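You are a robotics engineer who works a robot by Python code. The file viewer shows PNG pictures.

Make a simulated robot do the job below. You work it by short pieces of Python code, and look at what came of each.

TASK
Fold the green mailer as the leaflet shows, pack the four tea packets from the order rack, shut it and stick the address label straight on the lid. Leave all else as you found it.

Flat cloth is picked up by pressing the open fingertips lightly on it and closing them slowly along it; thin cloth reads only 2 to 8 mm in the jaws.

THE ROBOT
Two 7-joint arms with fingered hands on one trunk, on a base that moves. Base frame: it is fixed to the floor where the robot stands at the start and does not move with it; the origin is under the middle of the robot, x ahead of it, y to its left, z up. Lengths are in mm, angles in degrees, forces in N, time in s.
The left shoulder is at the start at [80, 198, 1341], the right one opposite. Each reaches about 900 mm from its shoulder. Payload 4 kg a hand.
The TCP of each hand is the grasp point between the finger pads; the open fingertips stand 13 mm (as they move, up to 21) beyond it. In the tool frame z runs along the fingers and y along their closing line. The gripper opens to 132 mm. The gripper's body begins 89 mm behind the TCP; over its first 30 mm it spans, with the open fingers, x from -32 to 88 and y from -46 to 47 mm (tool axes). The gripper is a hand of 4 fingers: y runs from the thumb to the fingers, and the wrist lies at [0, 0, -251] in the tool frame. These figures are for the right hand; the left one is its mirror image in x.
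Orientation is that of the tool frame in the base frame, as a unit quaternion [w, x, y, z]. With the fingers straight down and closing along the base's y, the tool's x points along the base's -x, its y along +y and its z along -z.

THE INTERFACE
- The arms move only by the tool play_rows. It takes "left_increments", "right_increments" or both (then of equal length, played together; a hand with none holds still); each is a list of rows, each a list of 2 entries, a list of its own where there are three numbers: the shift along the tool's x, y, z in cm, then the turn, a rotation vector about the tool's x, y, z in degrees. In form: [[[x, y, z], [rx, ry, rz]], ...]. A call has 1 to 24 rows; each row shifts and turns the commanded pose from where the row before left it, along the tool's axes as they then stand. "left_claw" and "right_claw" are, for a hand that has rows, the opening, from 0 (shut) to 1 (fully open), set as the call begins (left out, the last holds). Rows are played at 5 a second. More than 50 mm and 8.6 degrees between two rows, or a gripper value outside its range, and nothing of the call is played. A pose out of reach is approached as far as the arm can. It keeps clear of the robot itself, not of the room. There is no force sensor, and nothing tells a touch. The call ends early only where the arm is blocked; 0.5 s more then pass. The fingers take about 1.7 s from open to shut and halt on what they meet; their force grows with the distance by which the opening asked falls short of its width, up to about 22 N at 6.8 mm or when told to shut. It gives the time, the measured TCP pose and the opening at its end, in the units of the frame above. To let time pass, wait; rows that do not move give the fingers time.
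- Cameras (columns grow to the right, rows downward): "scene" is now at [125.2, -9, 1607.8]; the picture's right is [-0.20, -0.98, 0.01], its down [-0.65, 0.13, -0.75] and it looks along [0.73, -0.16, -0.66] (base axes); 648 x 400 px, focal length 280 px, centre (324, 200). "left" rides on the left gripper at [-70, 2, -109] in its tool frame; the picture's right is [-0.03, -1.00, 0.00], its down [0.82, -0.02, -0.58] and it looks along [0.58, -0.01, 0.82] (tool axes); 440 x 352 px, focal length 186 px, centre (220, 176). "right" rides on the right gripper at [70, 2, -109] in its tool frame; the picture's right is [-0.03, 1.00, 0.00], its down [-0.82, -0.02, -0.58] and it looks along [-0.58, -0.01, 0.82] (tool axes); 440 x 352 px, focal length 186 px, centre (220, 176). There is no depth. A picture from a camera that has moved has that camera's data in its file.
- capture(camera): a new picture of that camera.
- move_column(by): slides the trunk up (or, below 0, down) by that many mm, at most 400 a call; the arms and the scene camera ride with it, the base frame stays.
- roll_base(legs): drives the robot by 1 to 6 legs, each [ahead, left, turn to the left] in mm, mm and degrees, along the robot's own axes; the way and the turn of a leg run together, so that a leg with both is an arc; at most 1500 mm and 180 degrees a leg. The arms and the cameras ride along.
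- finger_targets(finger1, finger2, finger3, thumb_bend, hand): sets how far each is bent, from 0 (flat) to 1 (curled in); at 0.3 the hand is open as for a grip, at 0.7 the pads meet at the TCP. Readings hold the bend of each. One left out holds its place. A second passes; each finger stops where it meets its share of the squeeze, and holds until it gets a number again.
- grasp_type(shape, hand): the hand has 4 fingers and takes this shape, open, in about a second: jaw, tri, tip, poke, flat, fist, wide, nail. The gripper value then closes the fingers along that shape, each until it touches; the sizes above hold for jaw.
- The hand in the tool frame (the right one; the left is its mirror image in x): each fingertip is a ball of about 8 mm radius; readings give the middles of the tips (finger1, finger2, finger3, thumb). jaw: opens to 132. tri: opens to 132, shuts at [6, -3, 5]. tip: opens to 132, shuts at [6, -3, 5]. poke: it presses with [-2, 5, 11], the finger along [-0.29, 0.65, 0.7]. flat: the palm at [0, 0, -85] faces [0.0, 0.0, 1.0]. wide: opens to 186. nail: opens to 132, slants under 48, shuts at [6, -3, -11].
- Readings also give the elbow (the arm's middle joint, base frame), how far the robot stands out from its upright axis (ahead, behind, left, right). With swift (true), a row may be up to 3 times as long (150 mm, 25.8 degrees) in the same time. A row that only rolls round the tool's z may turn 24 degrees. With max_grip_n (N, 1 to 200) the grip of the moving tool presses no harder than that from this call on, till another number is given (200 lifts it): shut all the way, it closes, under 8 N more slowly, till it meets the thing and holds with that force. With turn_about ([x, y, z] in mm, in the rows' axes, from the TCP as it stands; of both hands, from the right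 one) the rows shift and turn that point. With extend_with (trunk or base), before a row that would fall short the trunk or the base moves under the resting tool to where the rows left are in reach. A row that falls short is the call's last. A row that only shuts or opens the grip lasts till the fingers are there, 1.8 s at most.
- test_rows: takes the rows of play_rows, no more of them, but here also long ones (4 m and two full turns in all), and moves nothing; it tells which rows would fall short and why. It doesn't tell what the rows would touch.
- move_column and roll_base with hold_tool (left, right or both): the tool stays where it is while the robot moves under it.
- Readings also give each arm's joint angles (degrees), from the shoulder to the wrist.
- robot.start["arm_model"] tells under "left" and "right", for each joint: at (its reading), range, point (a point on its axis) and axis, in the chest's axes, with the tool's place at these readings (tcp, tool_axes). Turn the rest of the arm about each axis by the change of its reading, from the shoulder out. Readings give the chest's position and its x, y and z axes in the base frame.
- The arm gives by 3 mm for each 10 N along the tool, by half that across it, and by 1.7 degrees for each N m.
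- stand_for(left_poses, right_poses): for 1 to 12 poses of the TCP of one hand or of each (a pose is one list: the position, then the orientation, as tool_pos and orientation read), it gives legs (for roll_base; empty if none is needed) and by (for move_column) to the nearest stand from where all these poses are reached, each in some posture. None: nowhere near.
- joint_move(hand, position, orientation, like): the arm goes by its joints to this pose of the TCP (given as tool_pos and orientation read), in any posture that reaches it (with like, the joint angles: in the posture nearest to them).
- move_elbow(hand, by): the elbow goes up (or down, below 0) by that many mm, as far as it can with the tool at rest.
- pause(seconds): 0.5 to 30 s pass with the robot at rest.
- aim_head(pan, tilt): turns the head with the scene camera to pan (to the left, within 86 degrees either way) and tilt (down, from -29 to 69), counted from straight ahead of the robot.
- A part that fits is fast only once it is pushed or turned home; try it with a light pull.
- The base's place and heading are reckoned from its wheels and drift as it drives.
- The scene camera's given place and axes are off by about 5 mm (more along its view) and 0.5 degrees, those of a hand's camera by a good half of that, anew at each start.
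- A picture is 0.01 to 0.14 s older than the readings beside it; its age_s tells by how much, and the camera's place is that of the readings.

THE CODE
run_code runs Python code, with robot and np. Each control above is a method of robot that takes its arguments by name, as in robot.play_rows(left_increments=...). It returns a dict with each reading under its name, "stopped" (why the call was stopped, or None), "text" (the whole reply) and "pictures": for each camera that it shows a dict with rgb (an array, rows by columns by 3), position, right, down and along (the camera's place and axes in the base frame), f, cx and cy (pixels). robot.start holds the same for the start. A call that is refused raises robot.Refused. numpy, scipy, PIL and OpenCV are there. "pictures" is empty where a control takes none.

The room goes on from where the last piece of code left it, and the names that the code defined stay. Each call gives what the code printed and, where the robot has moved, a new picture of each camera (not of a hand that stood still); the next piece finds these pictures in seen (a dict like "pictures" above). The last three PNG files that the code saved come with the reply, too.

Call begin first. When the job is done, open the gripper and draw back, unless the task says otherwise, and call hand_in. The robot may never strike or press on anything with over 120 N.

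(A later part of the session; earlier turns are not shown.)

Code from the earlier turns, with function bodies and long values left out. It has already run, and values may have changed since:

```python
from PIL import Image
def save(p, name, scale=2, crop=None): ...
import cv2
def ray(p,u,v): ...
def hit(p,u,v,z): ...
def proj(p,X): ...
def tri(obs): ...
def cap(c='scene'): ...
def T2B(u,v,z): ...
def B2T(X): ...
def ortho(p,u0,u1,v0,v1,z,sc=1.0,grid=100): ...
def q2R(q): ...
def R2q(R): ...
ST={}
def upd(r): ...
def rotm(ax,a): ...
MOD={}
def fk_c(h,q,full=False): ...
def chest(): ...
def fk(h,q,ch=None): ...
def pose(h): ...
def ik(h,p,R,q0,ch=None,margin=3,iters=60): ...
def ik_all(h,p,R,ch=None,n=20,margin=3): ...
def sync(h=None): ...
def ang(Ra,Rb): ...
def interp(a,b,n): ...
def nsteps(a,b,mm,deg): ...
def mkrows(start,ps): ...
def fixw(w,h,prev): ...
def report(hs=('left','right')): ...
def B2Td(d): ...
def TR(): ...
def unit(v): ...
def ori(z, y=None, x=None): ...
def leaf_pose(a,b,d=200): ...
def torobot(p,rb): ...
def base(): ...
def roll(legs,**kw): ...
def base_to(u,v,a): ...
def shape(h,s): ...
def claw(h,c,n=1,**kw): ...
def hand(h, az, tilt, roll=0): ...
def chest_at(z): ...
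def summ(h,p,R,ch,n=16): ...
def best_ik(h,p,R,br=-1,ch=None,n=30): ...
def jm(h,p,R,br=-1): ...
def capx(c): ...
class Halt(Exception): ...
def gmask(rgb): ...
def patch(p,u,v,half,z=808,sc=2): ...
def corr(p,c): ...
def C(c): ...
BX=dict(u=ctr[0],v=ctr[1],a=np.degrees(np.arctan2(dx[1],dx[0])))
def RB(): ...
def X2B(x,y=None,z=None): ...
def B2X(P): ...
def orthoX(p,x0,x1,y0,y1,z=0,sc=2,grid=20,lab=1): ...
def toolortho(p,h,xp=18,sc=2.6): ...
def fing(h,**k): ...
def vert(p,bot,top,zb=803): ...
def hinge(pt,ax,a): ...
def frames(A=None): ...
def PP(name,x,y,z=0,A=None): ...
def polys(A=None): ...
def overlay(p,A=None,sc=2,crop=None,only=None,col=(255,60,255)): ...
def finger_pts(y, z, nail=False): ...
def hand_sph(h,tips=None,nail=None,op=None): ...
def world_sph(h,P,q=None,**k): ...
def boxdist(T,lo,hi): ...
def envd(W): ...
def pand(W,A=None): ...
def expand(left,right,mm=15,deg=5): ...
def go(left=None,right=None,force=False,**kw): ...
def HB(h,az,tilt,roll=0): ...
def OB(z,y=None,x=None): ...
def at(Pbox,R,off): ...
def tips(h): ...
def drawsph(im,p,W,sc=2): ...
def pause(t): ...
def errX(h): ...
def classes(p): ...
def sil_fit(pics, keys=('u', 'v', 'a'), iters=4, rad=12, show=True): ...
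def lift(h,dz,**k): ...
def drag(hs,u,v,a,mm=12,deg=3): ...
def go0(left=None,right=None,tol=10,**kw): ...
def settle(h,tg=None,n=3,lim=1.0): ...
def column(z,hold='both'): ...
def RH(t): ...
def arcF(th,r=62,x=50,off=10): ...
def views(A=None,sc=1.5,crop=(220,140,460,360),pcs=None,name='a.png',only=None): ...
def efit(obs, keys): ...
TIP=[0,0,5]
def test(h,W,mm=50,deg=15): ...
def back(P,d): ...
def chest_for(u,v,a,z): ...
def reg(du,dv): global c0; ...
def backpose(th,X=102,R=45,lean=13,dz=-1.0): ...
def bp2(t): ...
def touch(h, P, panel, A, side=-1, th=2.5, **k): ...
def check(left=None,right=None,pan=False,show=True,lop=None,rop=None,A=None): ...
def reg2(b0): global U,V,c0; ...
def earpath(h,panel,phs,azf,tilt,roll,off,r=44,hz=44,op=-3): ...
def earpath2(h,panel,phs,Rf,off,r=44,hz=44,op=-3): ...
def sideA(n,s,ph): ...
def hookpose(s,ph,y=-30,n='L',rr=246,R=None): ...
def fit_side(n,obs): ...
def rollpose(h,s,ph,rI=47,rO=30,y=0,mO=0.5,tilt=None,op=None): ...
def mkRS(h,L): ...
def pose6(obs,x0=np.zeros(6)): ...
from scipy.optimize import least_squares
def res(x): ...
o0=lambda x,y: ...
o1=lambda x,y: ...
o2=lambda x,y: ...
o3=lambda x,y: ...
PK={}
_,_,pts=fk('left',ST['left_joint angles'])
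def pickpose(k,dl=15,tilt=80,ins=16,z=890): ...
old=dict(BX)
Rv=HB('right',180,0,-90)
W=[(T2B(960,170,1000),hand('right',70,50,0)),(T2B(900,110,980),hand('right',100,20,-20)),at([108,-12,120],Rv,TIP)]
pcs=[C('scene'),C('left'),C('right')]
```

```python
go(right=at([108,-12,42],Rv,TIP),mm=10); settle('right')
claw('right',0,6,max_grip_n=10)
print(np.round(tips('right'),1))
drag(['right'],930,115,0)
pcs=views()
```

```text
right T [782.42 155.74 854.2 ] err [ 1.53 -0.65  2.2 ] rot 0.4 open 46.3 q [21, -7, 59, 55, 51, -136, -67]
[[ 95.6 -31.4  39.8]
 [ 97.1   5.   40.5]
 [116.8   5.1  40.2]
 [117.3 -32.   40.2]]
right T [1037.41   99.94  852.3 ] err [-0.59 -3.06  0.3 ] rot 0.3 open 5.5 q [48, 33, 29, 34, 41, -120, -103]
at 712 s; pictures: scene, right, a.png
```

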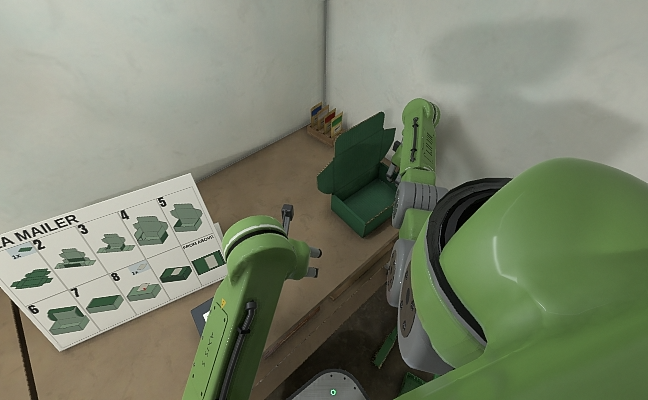

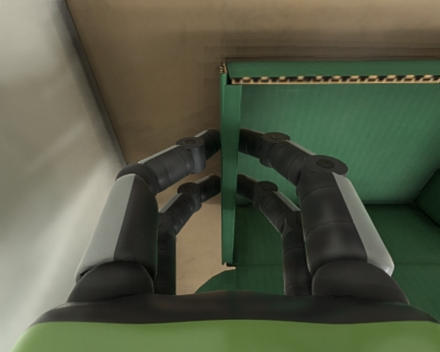

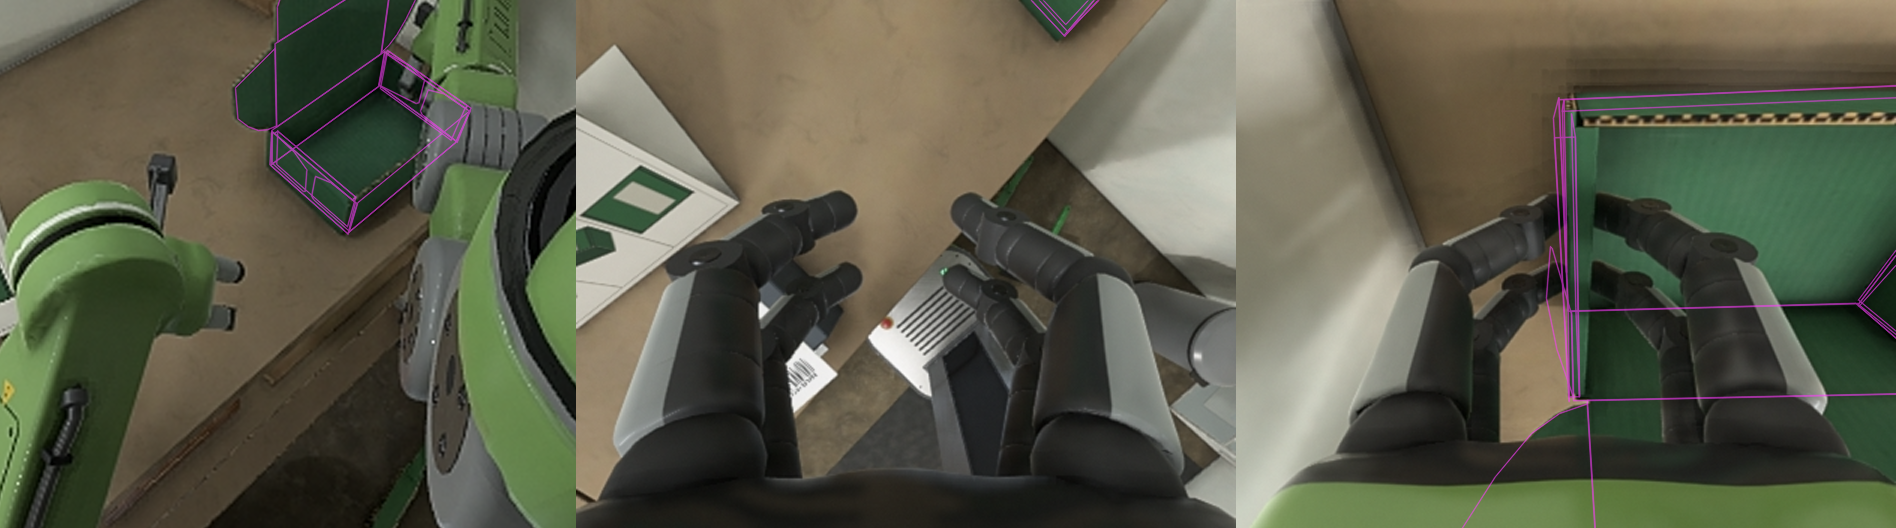

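```python
claw('right',0.3,3,max_grip_n=200)
go(right=at([100,-20,125],HB('right',150,8,-70),TIP),force=True,tol=None)
W=[(T2B(930,40,1010),hand('right',90,25,0))]
check(right=W,pan=True); go(right=W)
pcs=[C('scene'),C('left'),C('right')]; sil_fit(pcs,('u','v','a','F','lid')); views(pcs=pcs,crop=(280,90,460,260))
W=[(T2B(900,-130,1000),hand('right',90,10,0)),(T2B(880,-230,930),hand('right',100,5,0))]
check(right=W,pan=True); test('right',W)
```

```text
right T [1029.83   94.71  933.4 ] err [-0.77  0.05 -1.55] rot 0.4 open 39.1 q [51, 33, 49, 18, 55, -130, -48]
check {'r.wall': 9} ik {'right': 0.3} {'right': [57, -24, 95, 49, 75, -137, 88]}
right T [ 929.97   39.92 1009.5 ] err [-0.03 -0.08 -0.5 ] rot 0.6 open 39.2 q [59, -22, 92, 52, 79, -140, 90]
fit {'u': 927.0, 'v': 115.5, 'a': -1.5, 'F': 93.2, 'lid': -1.0} n 387 med 0.90
check {'r.body': -12} ik {'right': 21.3} {'right': [86, -49, 91, 75, 80, -164, 65]}
right hand would fall short: row 3, 4 (row 3: joint 3, 6 at its end (1 is at the shoulder); short by 34.0 mm and 3.0 degrees; another posture of the arm reaches the last pose; with extend_with the robot looks for a place from which the rows are in reach)
at 720 s; pictures: scene, right, a.png
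```

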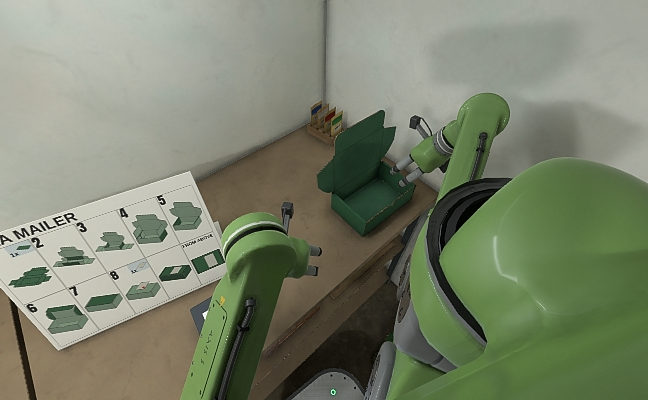

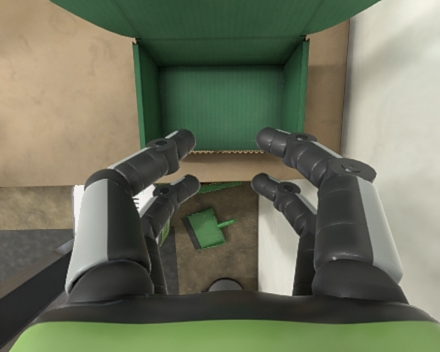

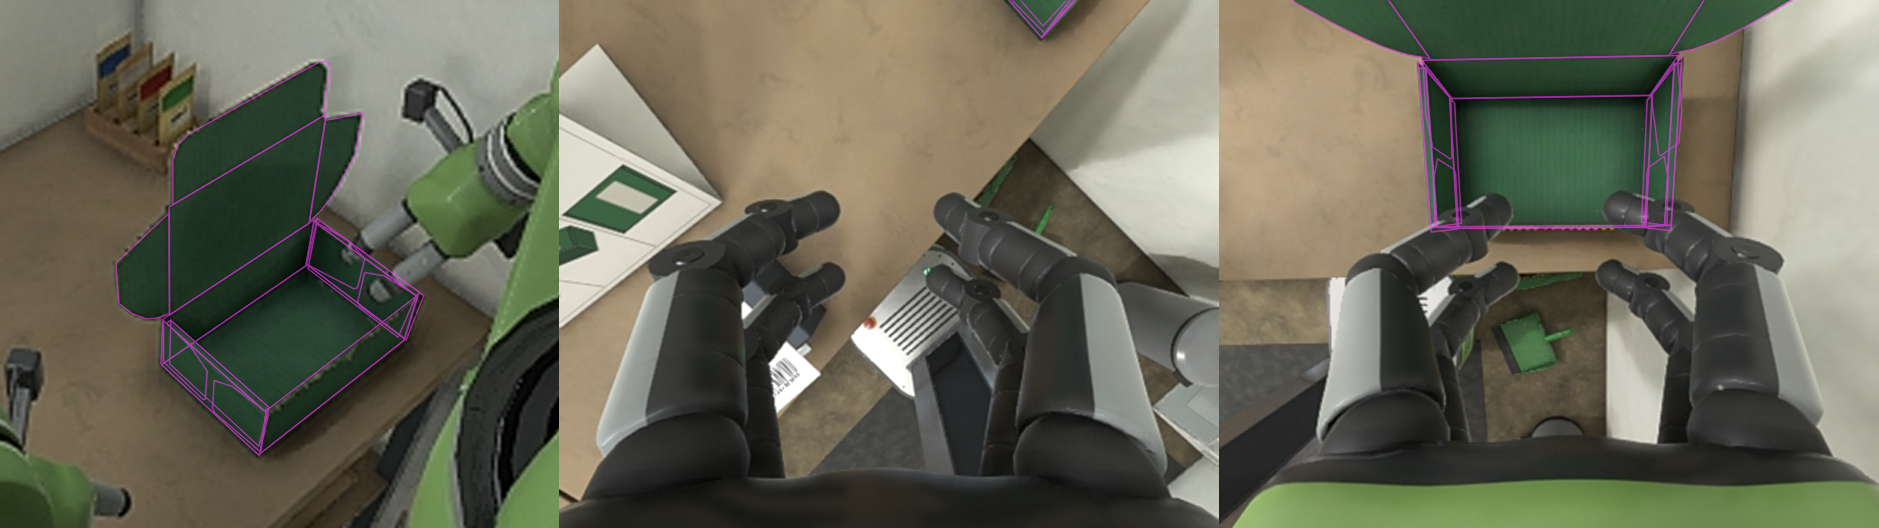

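```python
BX0=dict(BX); print(BX0)
for h in ('left','right'): print(robot.start[h+'_tool_pos'],robot.start[h+'_orientation'],robot.start[h+'_joint angles'],robot.start['chest position'])
roll([[-110,0,0]]); roll([[0,140,0]])
upd(robot.aim_head(pan=-80,tilt=50)); p1=C('scene')
Image.fromarray(np.hstack([cv2.resize(p1['rgb'],None,fx=1.5,fy=1.5),cv2.resize(C('right')['rgb'],(750,600))])).save('a.png')
```

```text
{'u': 926.988695369108, 'v': 115.49460722224045, 'a': -1.5279622232804055}
[366.0, 130.4, 953.8] [0.0, 0.001, 1.0, -0.001] [-14.5, -44.2, 76.0, 86.2, 106.4, 162.8, -148.8] [8.8, 7.4, 1341.4]
[366.3, -128.1, 899.1] [0.0, 0.0, 1.0, -0.002] [-12.7, -34.3, 53.5, 95.8, 115.8, 153.0, 38.4] [8.8, 7.4, 1341.4]
stopped None base [ 365.94 -405.22   83.54]
stopped None base [ 225.68 -387.06   83.84]
at 726 s; pictures: scene, right, left, a.png
```

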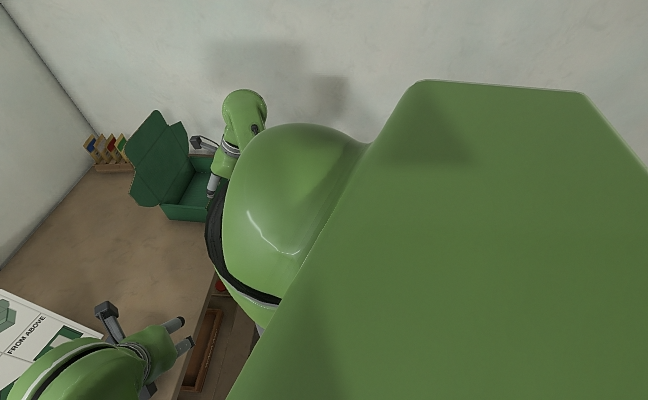

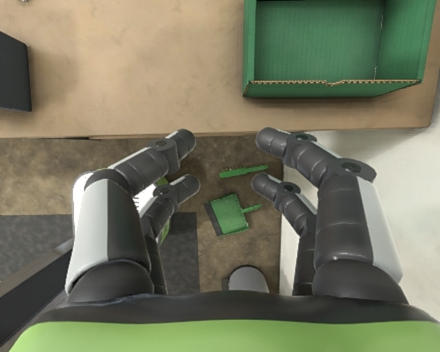

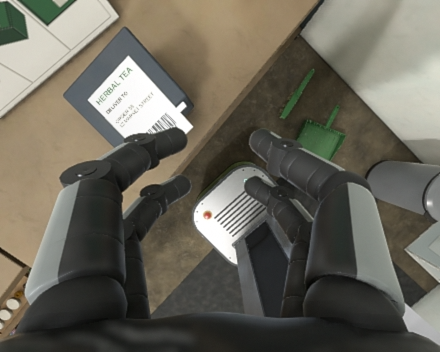

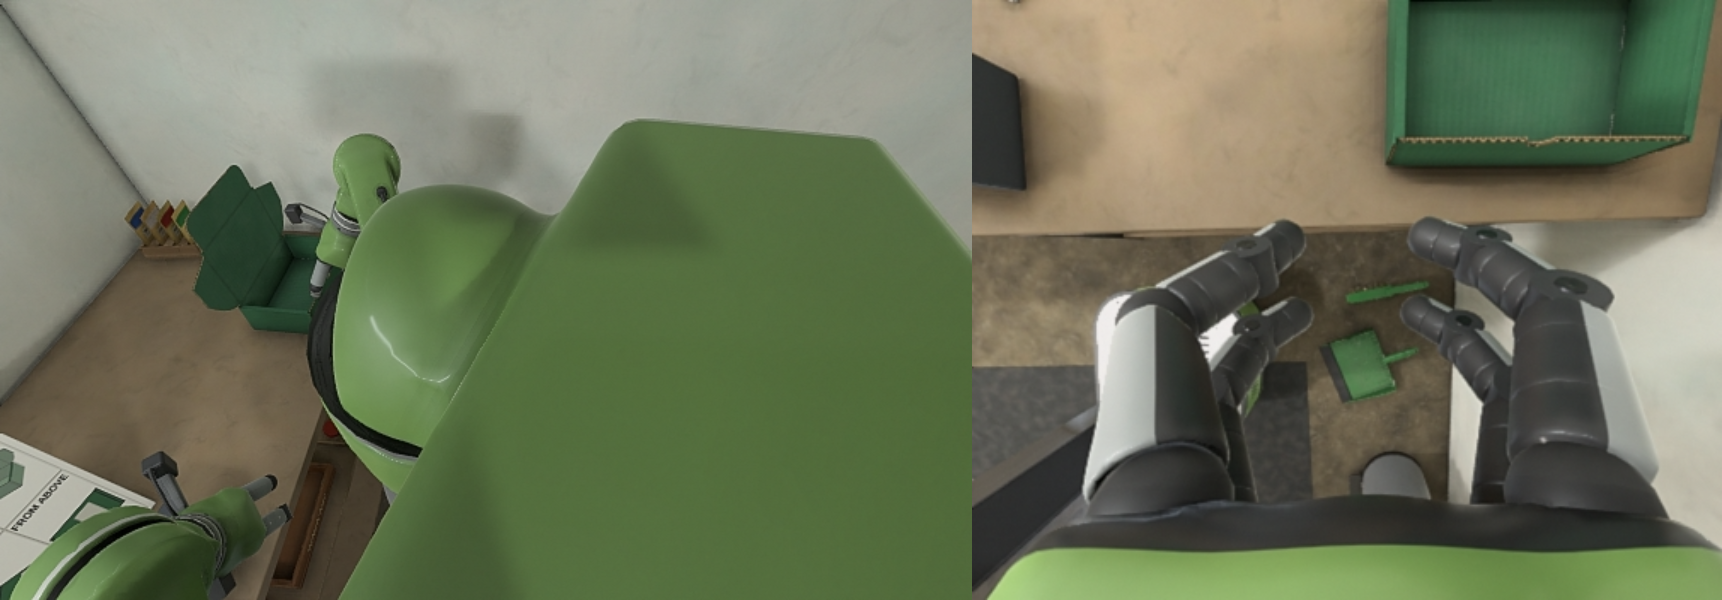

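```python
pl,pr=C('left'),C('right')
def arr(x): return np.array(x)
a=ortho(pl,-100,1200,-1300,100,5,0.6); b=ortho(pr,-100,1200,-1300,100,5,0.6)
Image.fromarray(np.hstack([arr(a),arr(b)])).save('a.png')
save(pl,'b.png',5,(170,130,310,290))
```

```text
at 726 s; pictures: a.png, b.png
```

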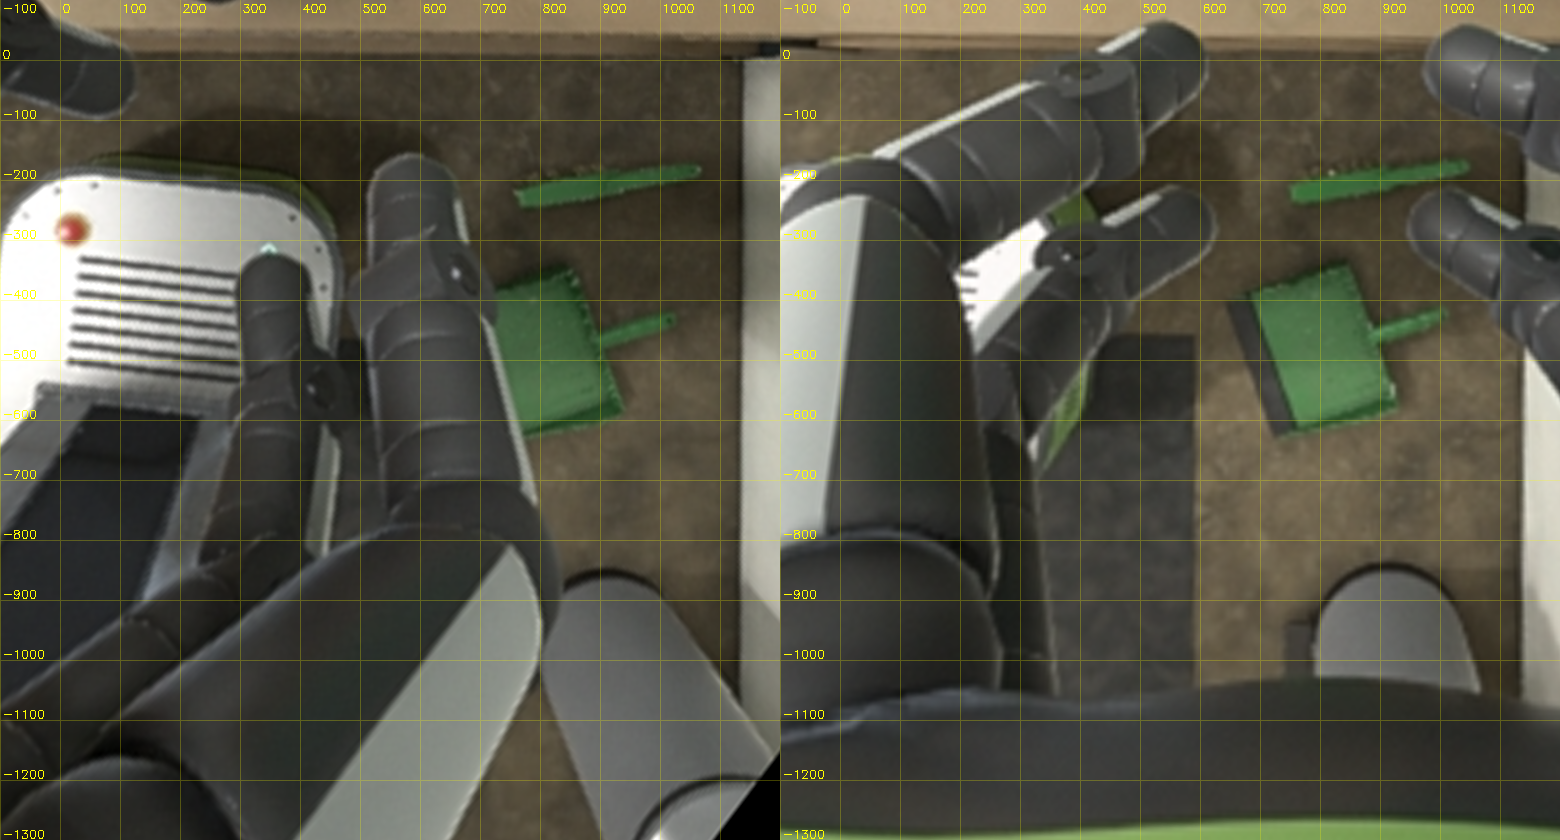

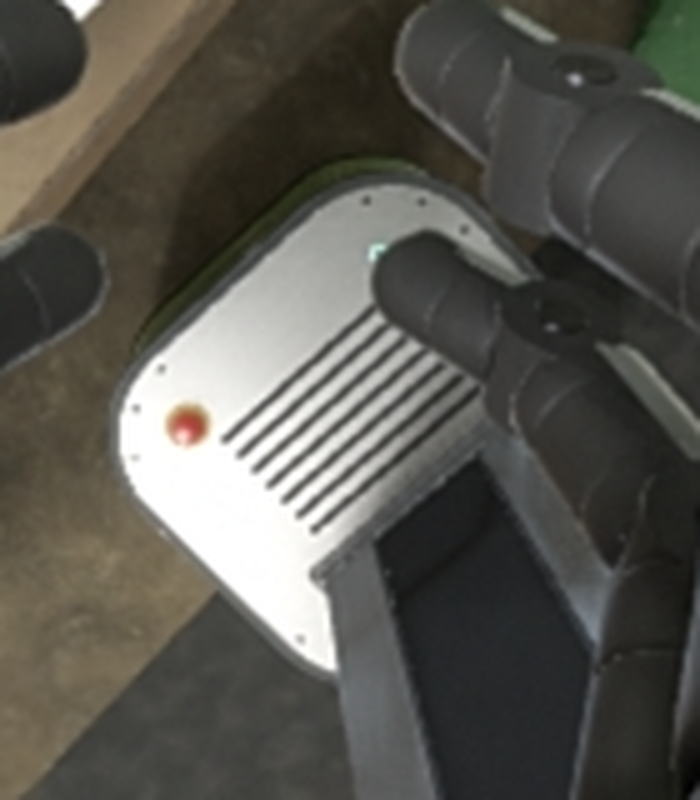

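```python
upd(robot.aim_head(pan=0,tilt=45))
roll([[0,0,-base()[2]]])
print(np.round(B2T(pose('right')[0])),np.round(B2T(pose('left')[0])),np.round(B2T(ST['right_elbow'])),np.round(B2T(ST['left_elbow'])))
b=base()
W=[(T2B(b[0]+520,b[1]-330,1000),hand('right',0,30,0)),(T2B(b[0]+560,b[1]-200,1000),hand('right',10,25,0))]
check(right=W,pan=True); test('right',W)
```

```text
stopped None base [ 224.75 -386.01    0.44]
[ 621. -896. 1011.] [ 580. -529. 1004.] [ 367. -683. 1105.] [ 342. -238. 1094.]
check {'hands': 4} ik {'right': 0.3} {'right': [4, -22, 87, 57, 48, -122, 120]}
every row is in reach
at 732 s; pictures: scene, right, left
```

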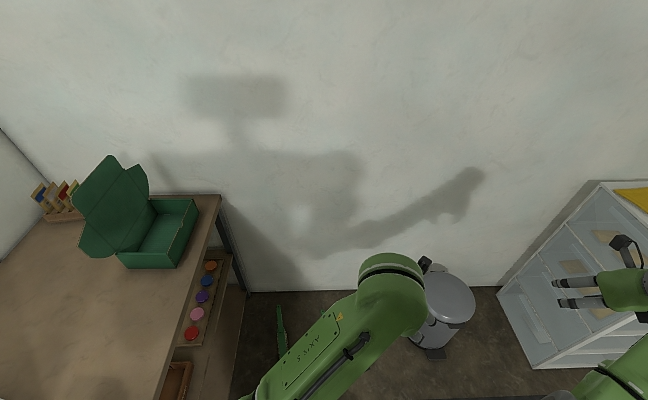

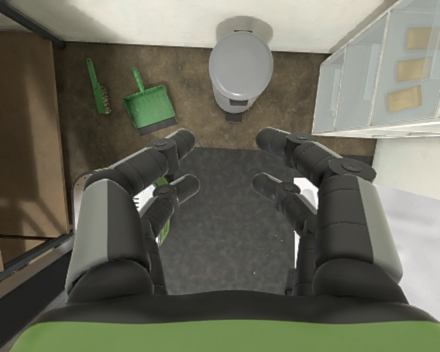

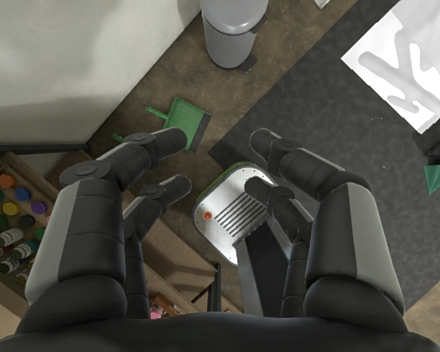

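```python
WL=[(T2B(660,-330,1040),hand('left',-10,35,0)),(T2B(680,-120,1060),hand('left',10,45,0))]
check(left=WL,pan=True); test('left',WL)
go(left=WL)
W=[(T2B(b[0]+520,b[1]-330,1000),hand('right',0,30,0)),(T2B(b[0]+560,b[1]-200,1000),hand('right',10,25,0))]
check(right=W,pan=True); go(right=W)
pl,pr=C('left'),C('right')
a=ortho(pl,-100,1200,-900,200,5,0.6); b_=ortho(pr,-100,1200,-900,200,5,0.6)
Image.fromarray(np.hstack([a,b_])).save('a.png')
```

```text
check {} ik {'left': 0.3} {'left': [9, -58, 82, 108, 33, -106, 124]}
every row is in reach
STOPPED stopped in row 16 (left hand): the arm was blocked (arm near the robot's body); the commanded pose is now the measured one
left T [ 679.88 -122.02 1062.3 ] err [-0.12 -2.02  2.3 ] rot 0.9 open 38.8 q [7, -57, 84, 110, 35, -112, 128]
Traceback (most recent call last):
  File "code132", line 3, in <module>
    go(left=WL)
    ~~^^^^^^^^^
  File "code25", line 109, in go
    go0(left,right,**kw)
    ~~~^^^^^^^^^^^^^^^^^
  File "code39", line 4, in go0
    if not ok: raise Halt('stopped')
               ^^^^^^^^^^^^^^^^^^^^^
Halt: stopped
at 736 s; pictures: scene, left
```

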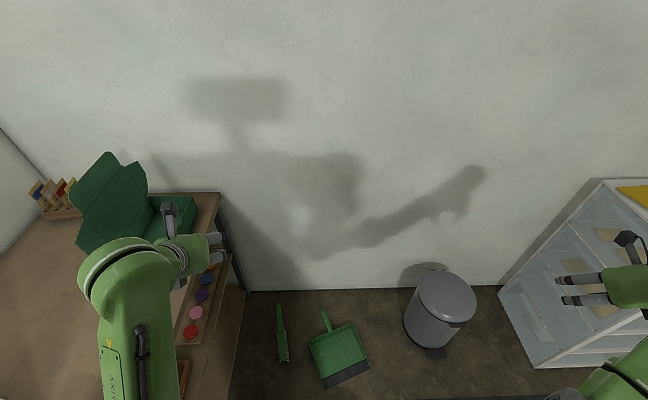

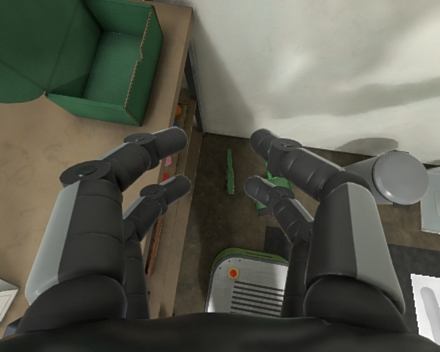

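```python
sync()
go(left=(T2B(730,-70,1080),hand('left',18,50,0)))
W=[(T2B(b[0]+520,b[1]-330,1000),hand('right',0,30,0)),(T2B(b[0]+560,b[1]-200,1000),hand('right',10,25,0))]
check(right=W,pan=True); go(right=W)
pl,pr=C('left'),C('right')
a=ortho(pl,-100,1200,-900,200,5,0.6); b_=ortho(pr,-100,1200,-900,200,5,0.6)
Image.fromarray(np.hstack([a,b_])).save('a.png')
pcs=[C('scene'),pl]; sil_fit(pcs,('u','v','a'),rad=25,iters=6); print(BX,BX0)
```

```text
STOPPED stopped in row 1 (left hand): the arm was blocked; the commanded pose is now the measured one
left T [ 679.34 -121.81 1062.6 ] err [-50.66 -51.81 -17.4 ] rot 10.2 open 38.8 q [7, -57, 84, 110, 35, -112, 127]
Traceback (most recent call last):
  File "code133", line 2, in <module>
    go(left=(T2B(730,-70,1080),hand('left',18,50,0)))
    ~~^^^^^^^^^^^^^^^^^^^^^^^^^^^^^^^^^^^^^^^^^^^^^^^
  File "code25", line 109, in go
    go0(left,right,**kw)
    ~~~^^^^^^^^^^^^^^^^^
  File "code39", line 4, in go0
    if not ok: raise Halt('stopped')
               ^^^^^^^^^^^^^^^^^^^^^
Halt: stopped
at 737 s; pictures: scene
```

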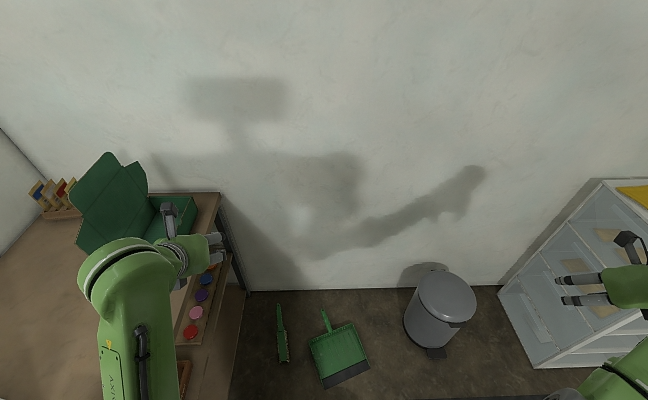

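```python
sync()
print(ST['left_joint angles'], np.round(B2T(ST['left_elbow'])), base())
_,_,pts=fk('left',ST['left_joint angles']); print(np.round([B2T(p) for p in pts]))
p,R=pose('left')
for d in ([40,0,0],[40,-20,-10],[0,0,-40]):
    P=(p+TR()@np.array(d,float),R); check(left=P); test('left',[P])
```

```text
[7.3, -57.2, 83.6, 109.9, 34.8, -111.7, 127.4] [ 268. -198. 1047.] [ 224.75 -386.01    0.44]
[[ 295. -185. 1371.]
 [ 296. -186. 1271.]
 [ 157. -205. 1180.]
 [ 263. -191. 1046.]
 [ 356. -179. 1092.]
 [ 497. -159. 1243.]
 [ 546. -151. 1193.]]
check {} ik {'left': 0.0} {'left': [8, -47, 86, 96, 35, -111, 127]}
every row is in reach
check {} ik {'left': 0.3} {'left': [3, -48, 84, 97, 31, -109, 129]}
every row is in reach
check {} ik {'left': 0.3} {'left': [9, -55, 76, 109, 33, -104, 122]}
every row is in reach
at 737 s; pictures: scene
```

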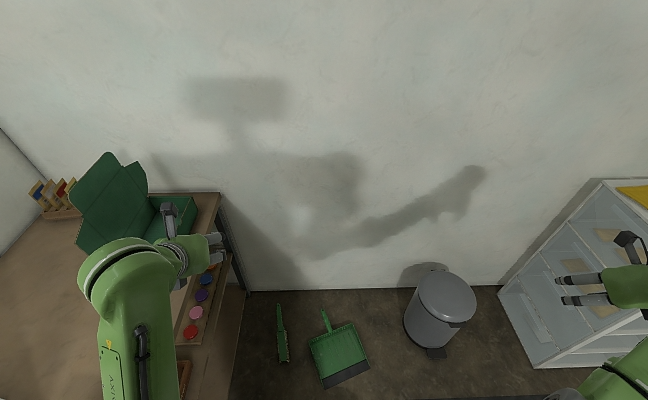

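```python
p,R=pose('left')
go(left=(p+TR()@np.array([70,-25,-10.]),R),mm=12)
go(left=(T2B(790,-110,1060),hand('left',10,45,0)))
W=[(T2B(b[0]+520,b[1]-330,1000),hand('right',0,30,0)),(T2B(b[0]+560,b[1]-200,1000),hand('right',10,25,0))]
check(right=W,pan=True); go(right=W)
pl,pr=C('left'),C('right')
a=ortho(pl,-100,1200,-900,200,5,0.6); b_=ortho(pr,-100,1200,-900,200,5,0.6)
Image.fromarray(np.hstack([a,b_])).save('a.png')
pcs=[C('scene'),pl]; sil_fit(pcs,('u','v','a'),rad=25,iters=6); print(BX,BX0)
```

```text
left T [ 750.38 -149.4  1052.4 ] err [ 1.05 -2.59 -0.2 ] rot 0.2 open 38.8 q [0, -41, 83, 93, 28, -110, 132]
left T [ 791.83 -111.13 1058.2 ] err [ 1.83 -1.13 -1.8 ] rot 0.4 open 38.8 q [6, -32, 82, 82, 31, -106, 126]
check {} ik {'right': 0.3} {'right': [4, -23, 91, 54, 47, -121, 120]}
right T [ 784.46 -588.49 1000.7 ] err [-0.29 -2.48  0.7 ] rot 0.2 open 39.2 q [6, -24, 92, 56, 50, -123, 120]
fit {'u': 945.1, 'v': 138.6, 'a': 0.8} n 41 med 0.10
{'u': 945.0928503468747, 'v': 138.58799879273255, 'a': 0.7716510076335432} {'u': 926.988695369108, 'v': 115.49460722224045, 'a': -1.5279622232804055}
at 744 s; pictures: scene, right, left, a.png
```

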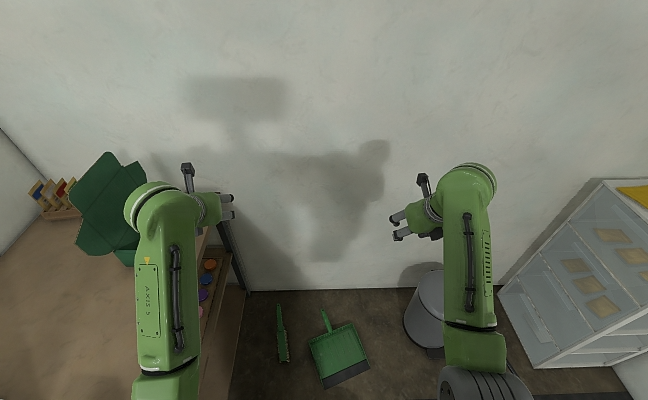

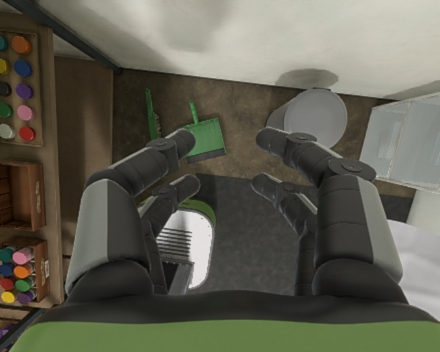

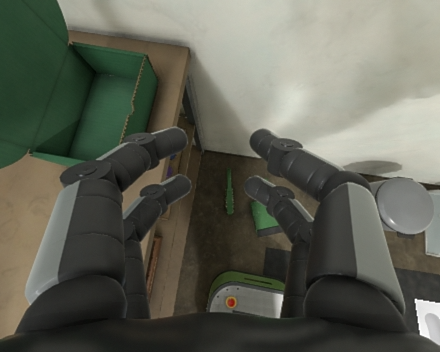

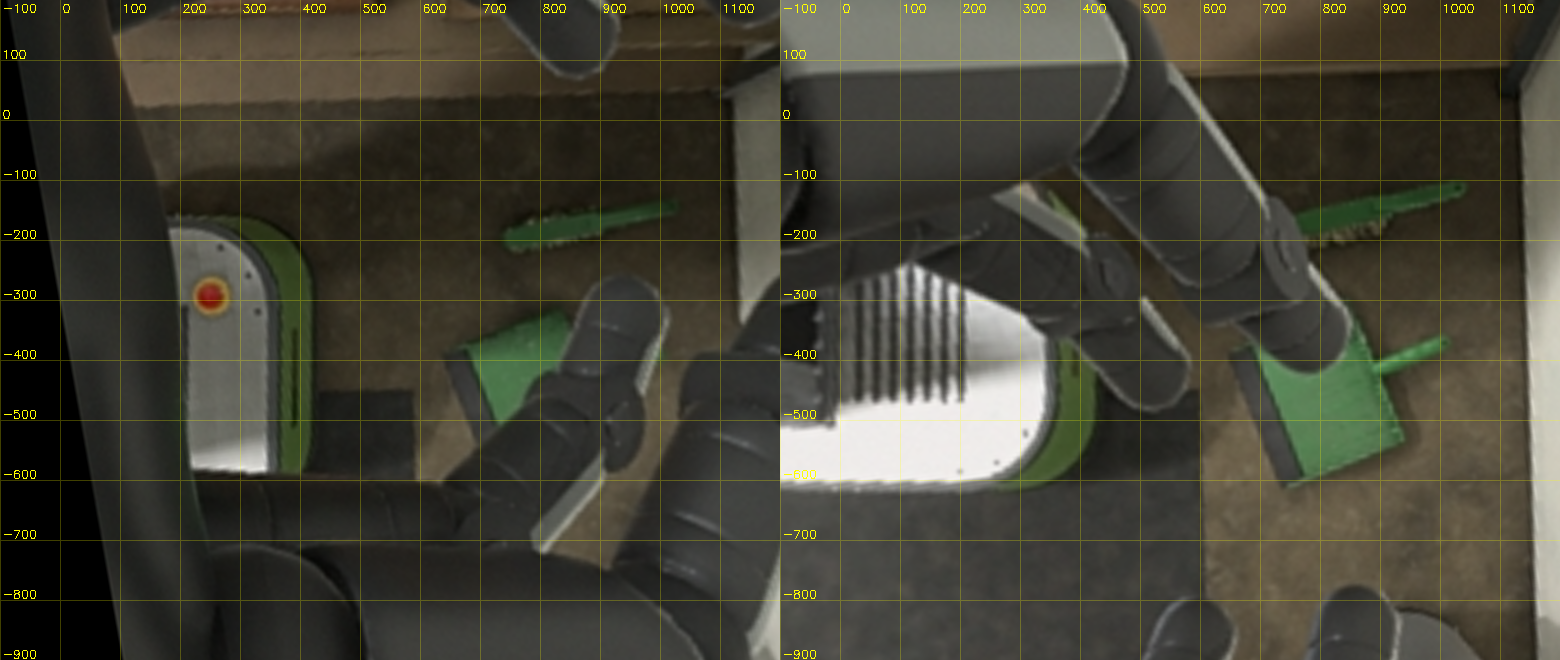

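```python
BX.update(BX0)
roll([[0,145,0]]); roll([[150,0,0]])
upd(robot.aim_head(pan=35,tilt=45))
pl,pr,ps=C('left'),C('right'),C('scene')
a=ortho(pl,-100,1200,-900,200,5,0.6); b_=ortho(pr,-100,1200,-900,200,5,0.6)
Image.fromarray(np.hstack([a,b_])).save('b.png')
Image.fromarray(np.hstack([overlay(ps,sc=1.76),overlay(pl,sc=2)])).save('a.png')
```

```text
stopped stopped in leg 1: the robot was blocked (the scanner: something stands in the base's way); the commanded pose is now the measured one base [ 222.11 -270.2     0.24]
stopped None base [ 378.12 -268.2     0.14]
at 754 s; pictures: scene, right, left, b.png
```

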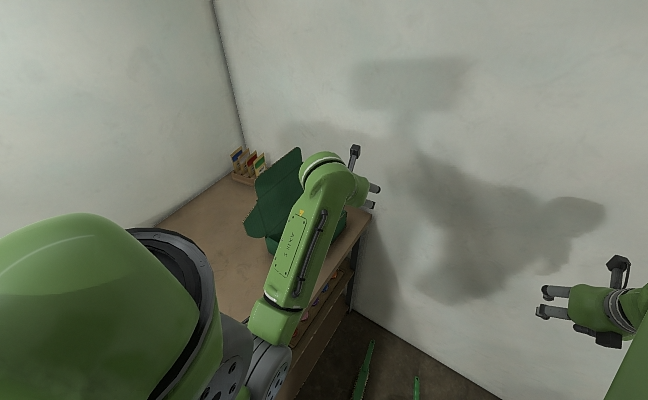

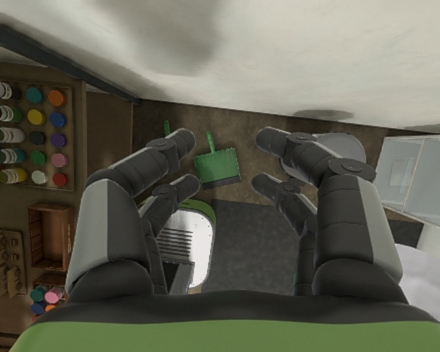

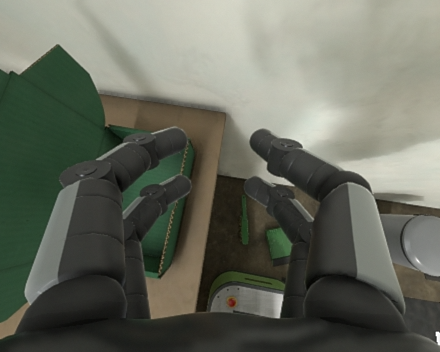

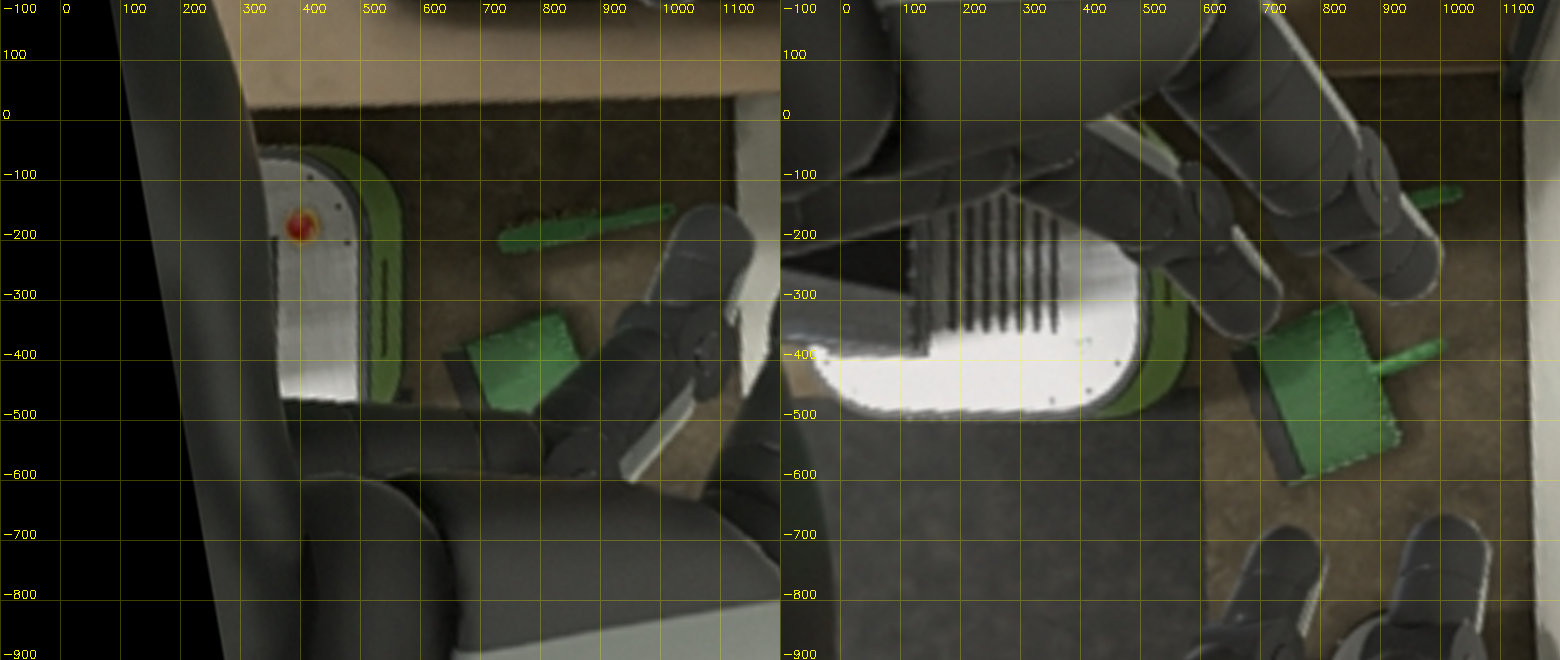

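```python
P=(T2B(850,40,1020),hand('left',20,48,0)); check(left=P,pan=True)
P=(T2B(900,60,1000),hand('left',15,40,0)); check(left=P,pan=True)
P=(T2B(920,40,960),hand('left',10,50,0)); check(left=P,pan=True)
Image.fromarray(np.hstack([overlay(ps,sc=3,crop=(200,120,420,300))[:528],overlay(pl,sc=1.5)])).save('c.png')
```

```text
check {} ik {'left': 0.2} {'left': [14, -55, 79, 102, 23, -94, 123]}
check {} ik {'left': 0.2} {'left': [18, -39, 84, 79, 34, -102, 119]}
check {} ik {'left': 0.0} {'left': [17, -41, 70, 87, 28, -79, 106]}
at 754 s; pictures: c.png
```

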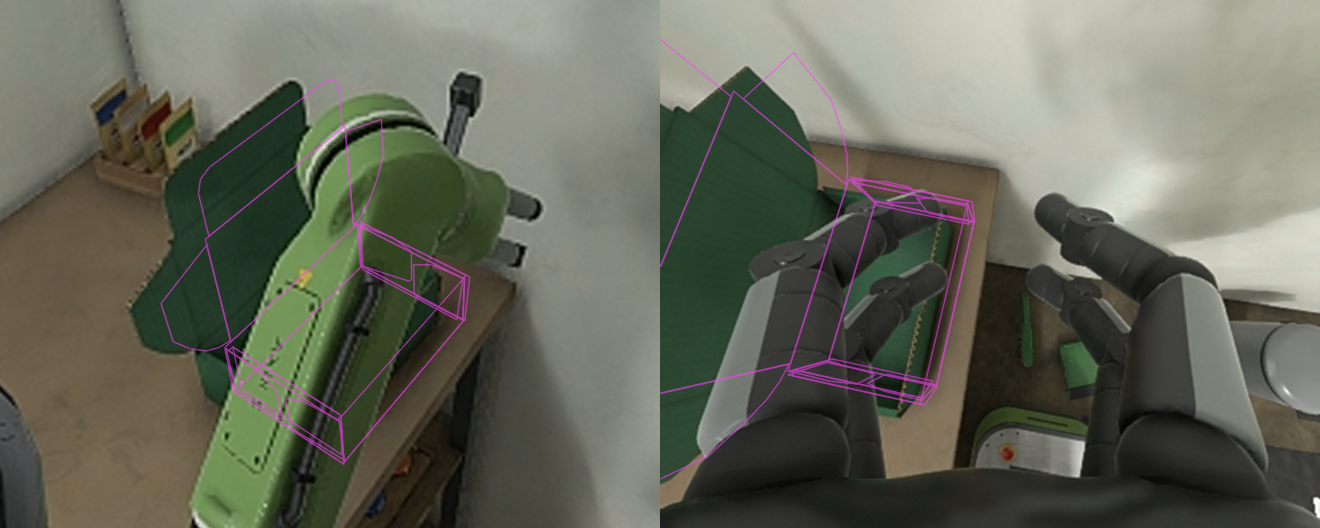

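```python
obs=[(pl,(750-660)/1.5,66/1.5,('dR',164,255)),(pl,(897-660)/1.5,418/1.5,('F',-112,-143)),(ps,200+130/3,120+310/3,('dL',-164,255)),(ps,200+140/3,120+345/3,('dL',-164,204))]
def res(x):
    BX.update(u=x[0],v=x[1],a=x[2]); return np.concatenate([proj(p,X2B(PP(*k)))-[a,b] for p,a,b,k in obs])
r=least_squares(res,[920,150,0]); print(r.x,np.round(res(r.x),1))
sil_fit([ps,pl],('u','v','a'),rad=10,iters=5)
Image.fromarray(np.hstack([overlay(ps,sc=3,crop=(200,120,420,300))[:528],overlay(pl,sc=1.5)])).save('c.png')
reg2(BX0); print(base())
print('bench corner',B2T(hit(pl,(998-660)/1.5,168/1.5,802)),'edge',B2T(hit(pl,(947-660)/1.5,460/1.5,802)))
im=overlay(ps,sc=8,crop=(215,135,285,195))
for k,v in PK.items():
    q=(proj(ps,T2B(*v))-[215,135])*8; cv2.circle(im,tuple(int(x) for x in q),3,(255,0,0),-1)
Image.fromarray(im).save('b.png')
```

```text
[908.58 139.57   0.14] [ 0.4  1.4 -0.3 -1.6 -1.  -0.5  0.3  0.6]
fit {'u': 909.4, 'v': 139.1, 'a': 0.0} n 196 med 0.54
[ 384.62 -277.07   -1.43]
bench corner [1139.76   -8.6   802.  ] edge [743.5   -3.53 802.  ]
at 754 s; pictures: c.png, b.png
```

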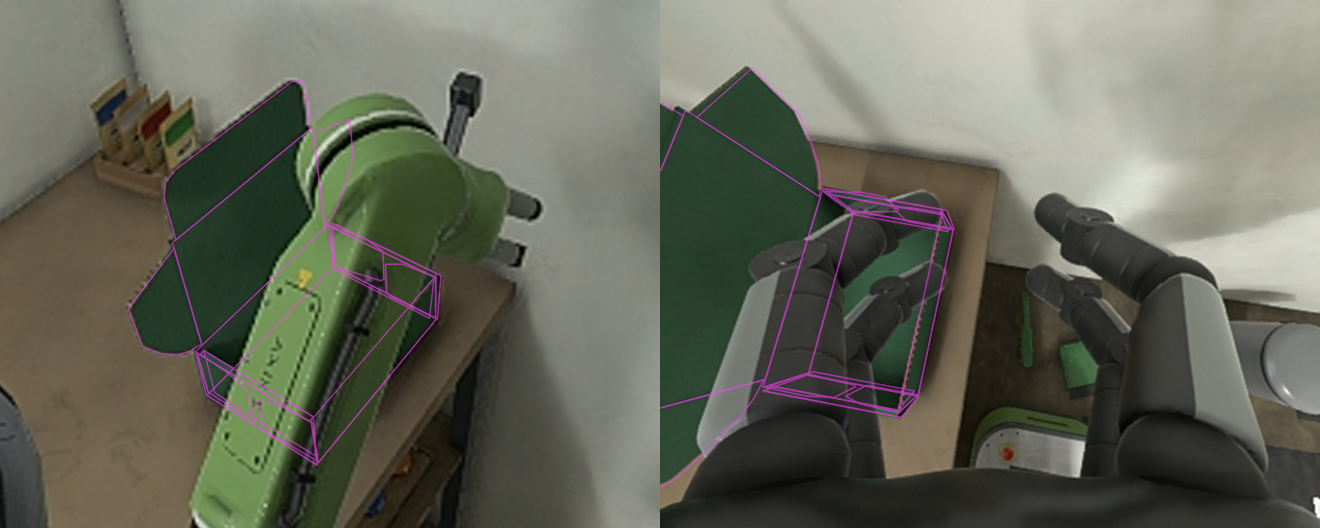

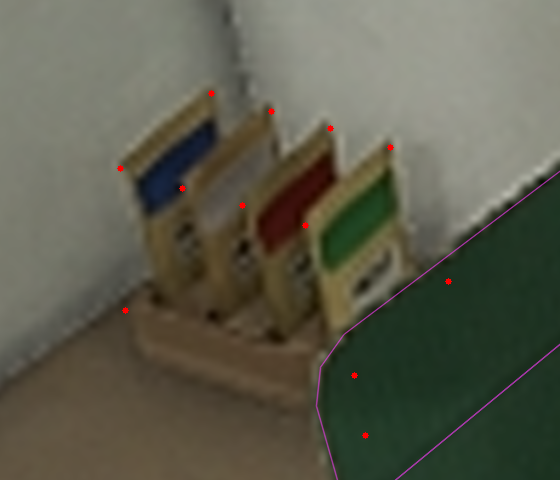

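```python
E=np.array([np.cos(np.radians(7.7)),np.sin(np.radians(7.7)),0]); N=np.array([-E[1],E[0],0])
def pickpose(k,dl=8,tilt=85,ins=18,z=890,out=0):
    c=(PK[k+'L']+PK[k+'R'])/2-E*(34-ins+out); c[2]=z
    R=hand('left',7.7+dl,tilt,0); return (T2B(*c)-R@np.array([0,0,5.]),R)
print(np.round(B2T(pose('left')[0])),ST['left_joint angles'])
W=[(T2B(1000,60,1150),hand('left',8,70,0)),(T2B(990,230,1170),hand('left',14,75,0)),(T2B(950,400,1150),hand('left',20,80,0))]
check(left=W,pan=True); test('left',W)
W2=[(T2B(950,410,1040),hand('left',16,82,0))]
check(left=W+W2,pan=True)
```

```text
[ 955.  -22. 1058.] [8.1, -34.9, 87.4, 78.8, 31.4, -103.9, 123.8]
check {} ik {'left': 0.3} {'left': [59, 10, 55, 54, 65, -63, 66]}
every row is in reach
check {} ik {'left': 0.3} {'left': [61, 13, 40, 51, 81, -57, 41]}
at 754 s; pictures: scene
```

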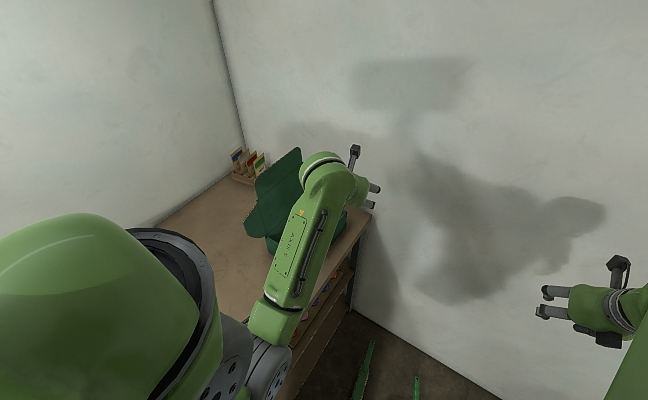

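```python
go(left=W); print(np.round(B2T(ST['left_elbow'])))
go(left=W2); print(np.round(B2T(ST['left_elbow'])))
column(1130,hold='left'); sync(); print(np.round(B2T(ST['left_elbow'])), np.round(B2T(pose('right')[0])))
P=pickpose('g',out=70,z=930); check(left=P,pan=True)
go(left=P,rc=None,lc=0.17); print(np.round(B2T(ST['left_elbow'])))
def rackview(p,name='a.png',sc=4,crop=(120,40,330,260),keys='gryb'):
    im=cv2.resize(p['rgb'],None,fx=sc,fy=sc,interpolation=cv2.INTER_CUBIC)
    for k,v in PK.items():
        if len(k)>2 or k[0] in keys:
            q=proj(p,T2B(*v))*sc; cv2.circle(im,tuple(int(x) for x in q),3,(255,0,255),-1)
    Image.fromarray(im[crop[1]*sc:crop[3]*sc,crop[0]*sc:crop[2]*sc]).save(name)
L0=C('left'); rackview(L0)
```

```text
left T [ 951.54  401.61 1148.7 ] err [ 1.54  1.61 -1.3 ] rot 0.6 open 38.8 q [60, 7, 58, 55, 66, -64, 66]
[ 566.   76. 1070.]
left T [ 950.27  410.47 1041.6 ] err [0.27 0.47 1.6 ] rot 0.2 open 38.8 q [62, 9, 43, 51, 81, -57, 42]
[ 557.   78. 1039.]
column None [310.0, -137.7, 1145.3]
left T [ 950.42  411.45 1040.3 ] err [0.42 1.45 0.3 ] rot 0.1 open 38.8 q [62, 14, 52, 55, 73, -68, 64]
right T [ 935.82 -495.08  850.3 ] err [   0.18    1.62 -148.2 ] rot 0.0 open 39.2 q [4, -25, 88, 59, 47, -120, 120]
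[573. 100. 948.] [ 936. -495.  850.]
check {'l.rack': 26} ik {'left': 0.0} {'left': [60, 17, 36, 51, 83, -54, 39]}
left T [970.04 416.13 930.4 ] err [ 1.69  0.42 -0.04] rot 0.3 open 21.4 q [60, 15, 38, 53, 82, -55, 42]
[571.  86. 903.]
at 765 s; pictures: scene, right, left, a.png
```

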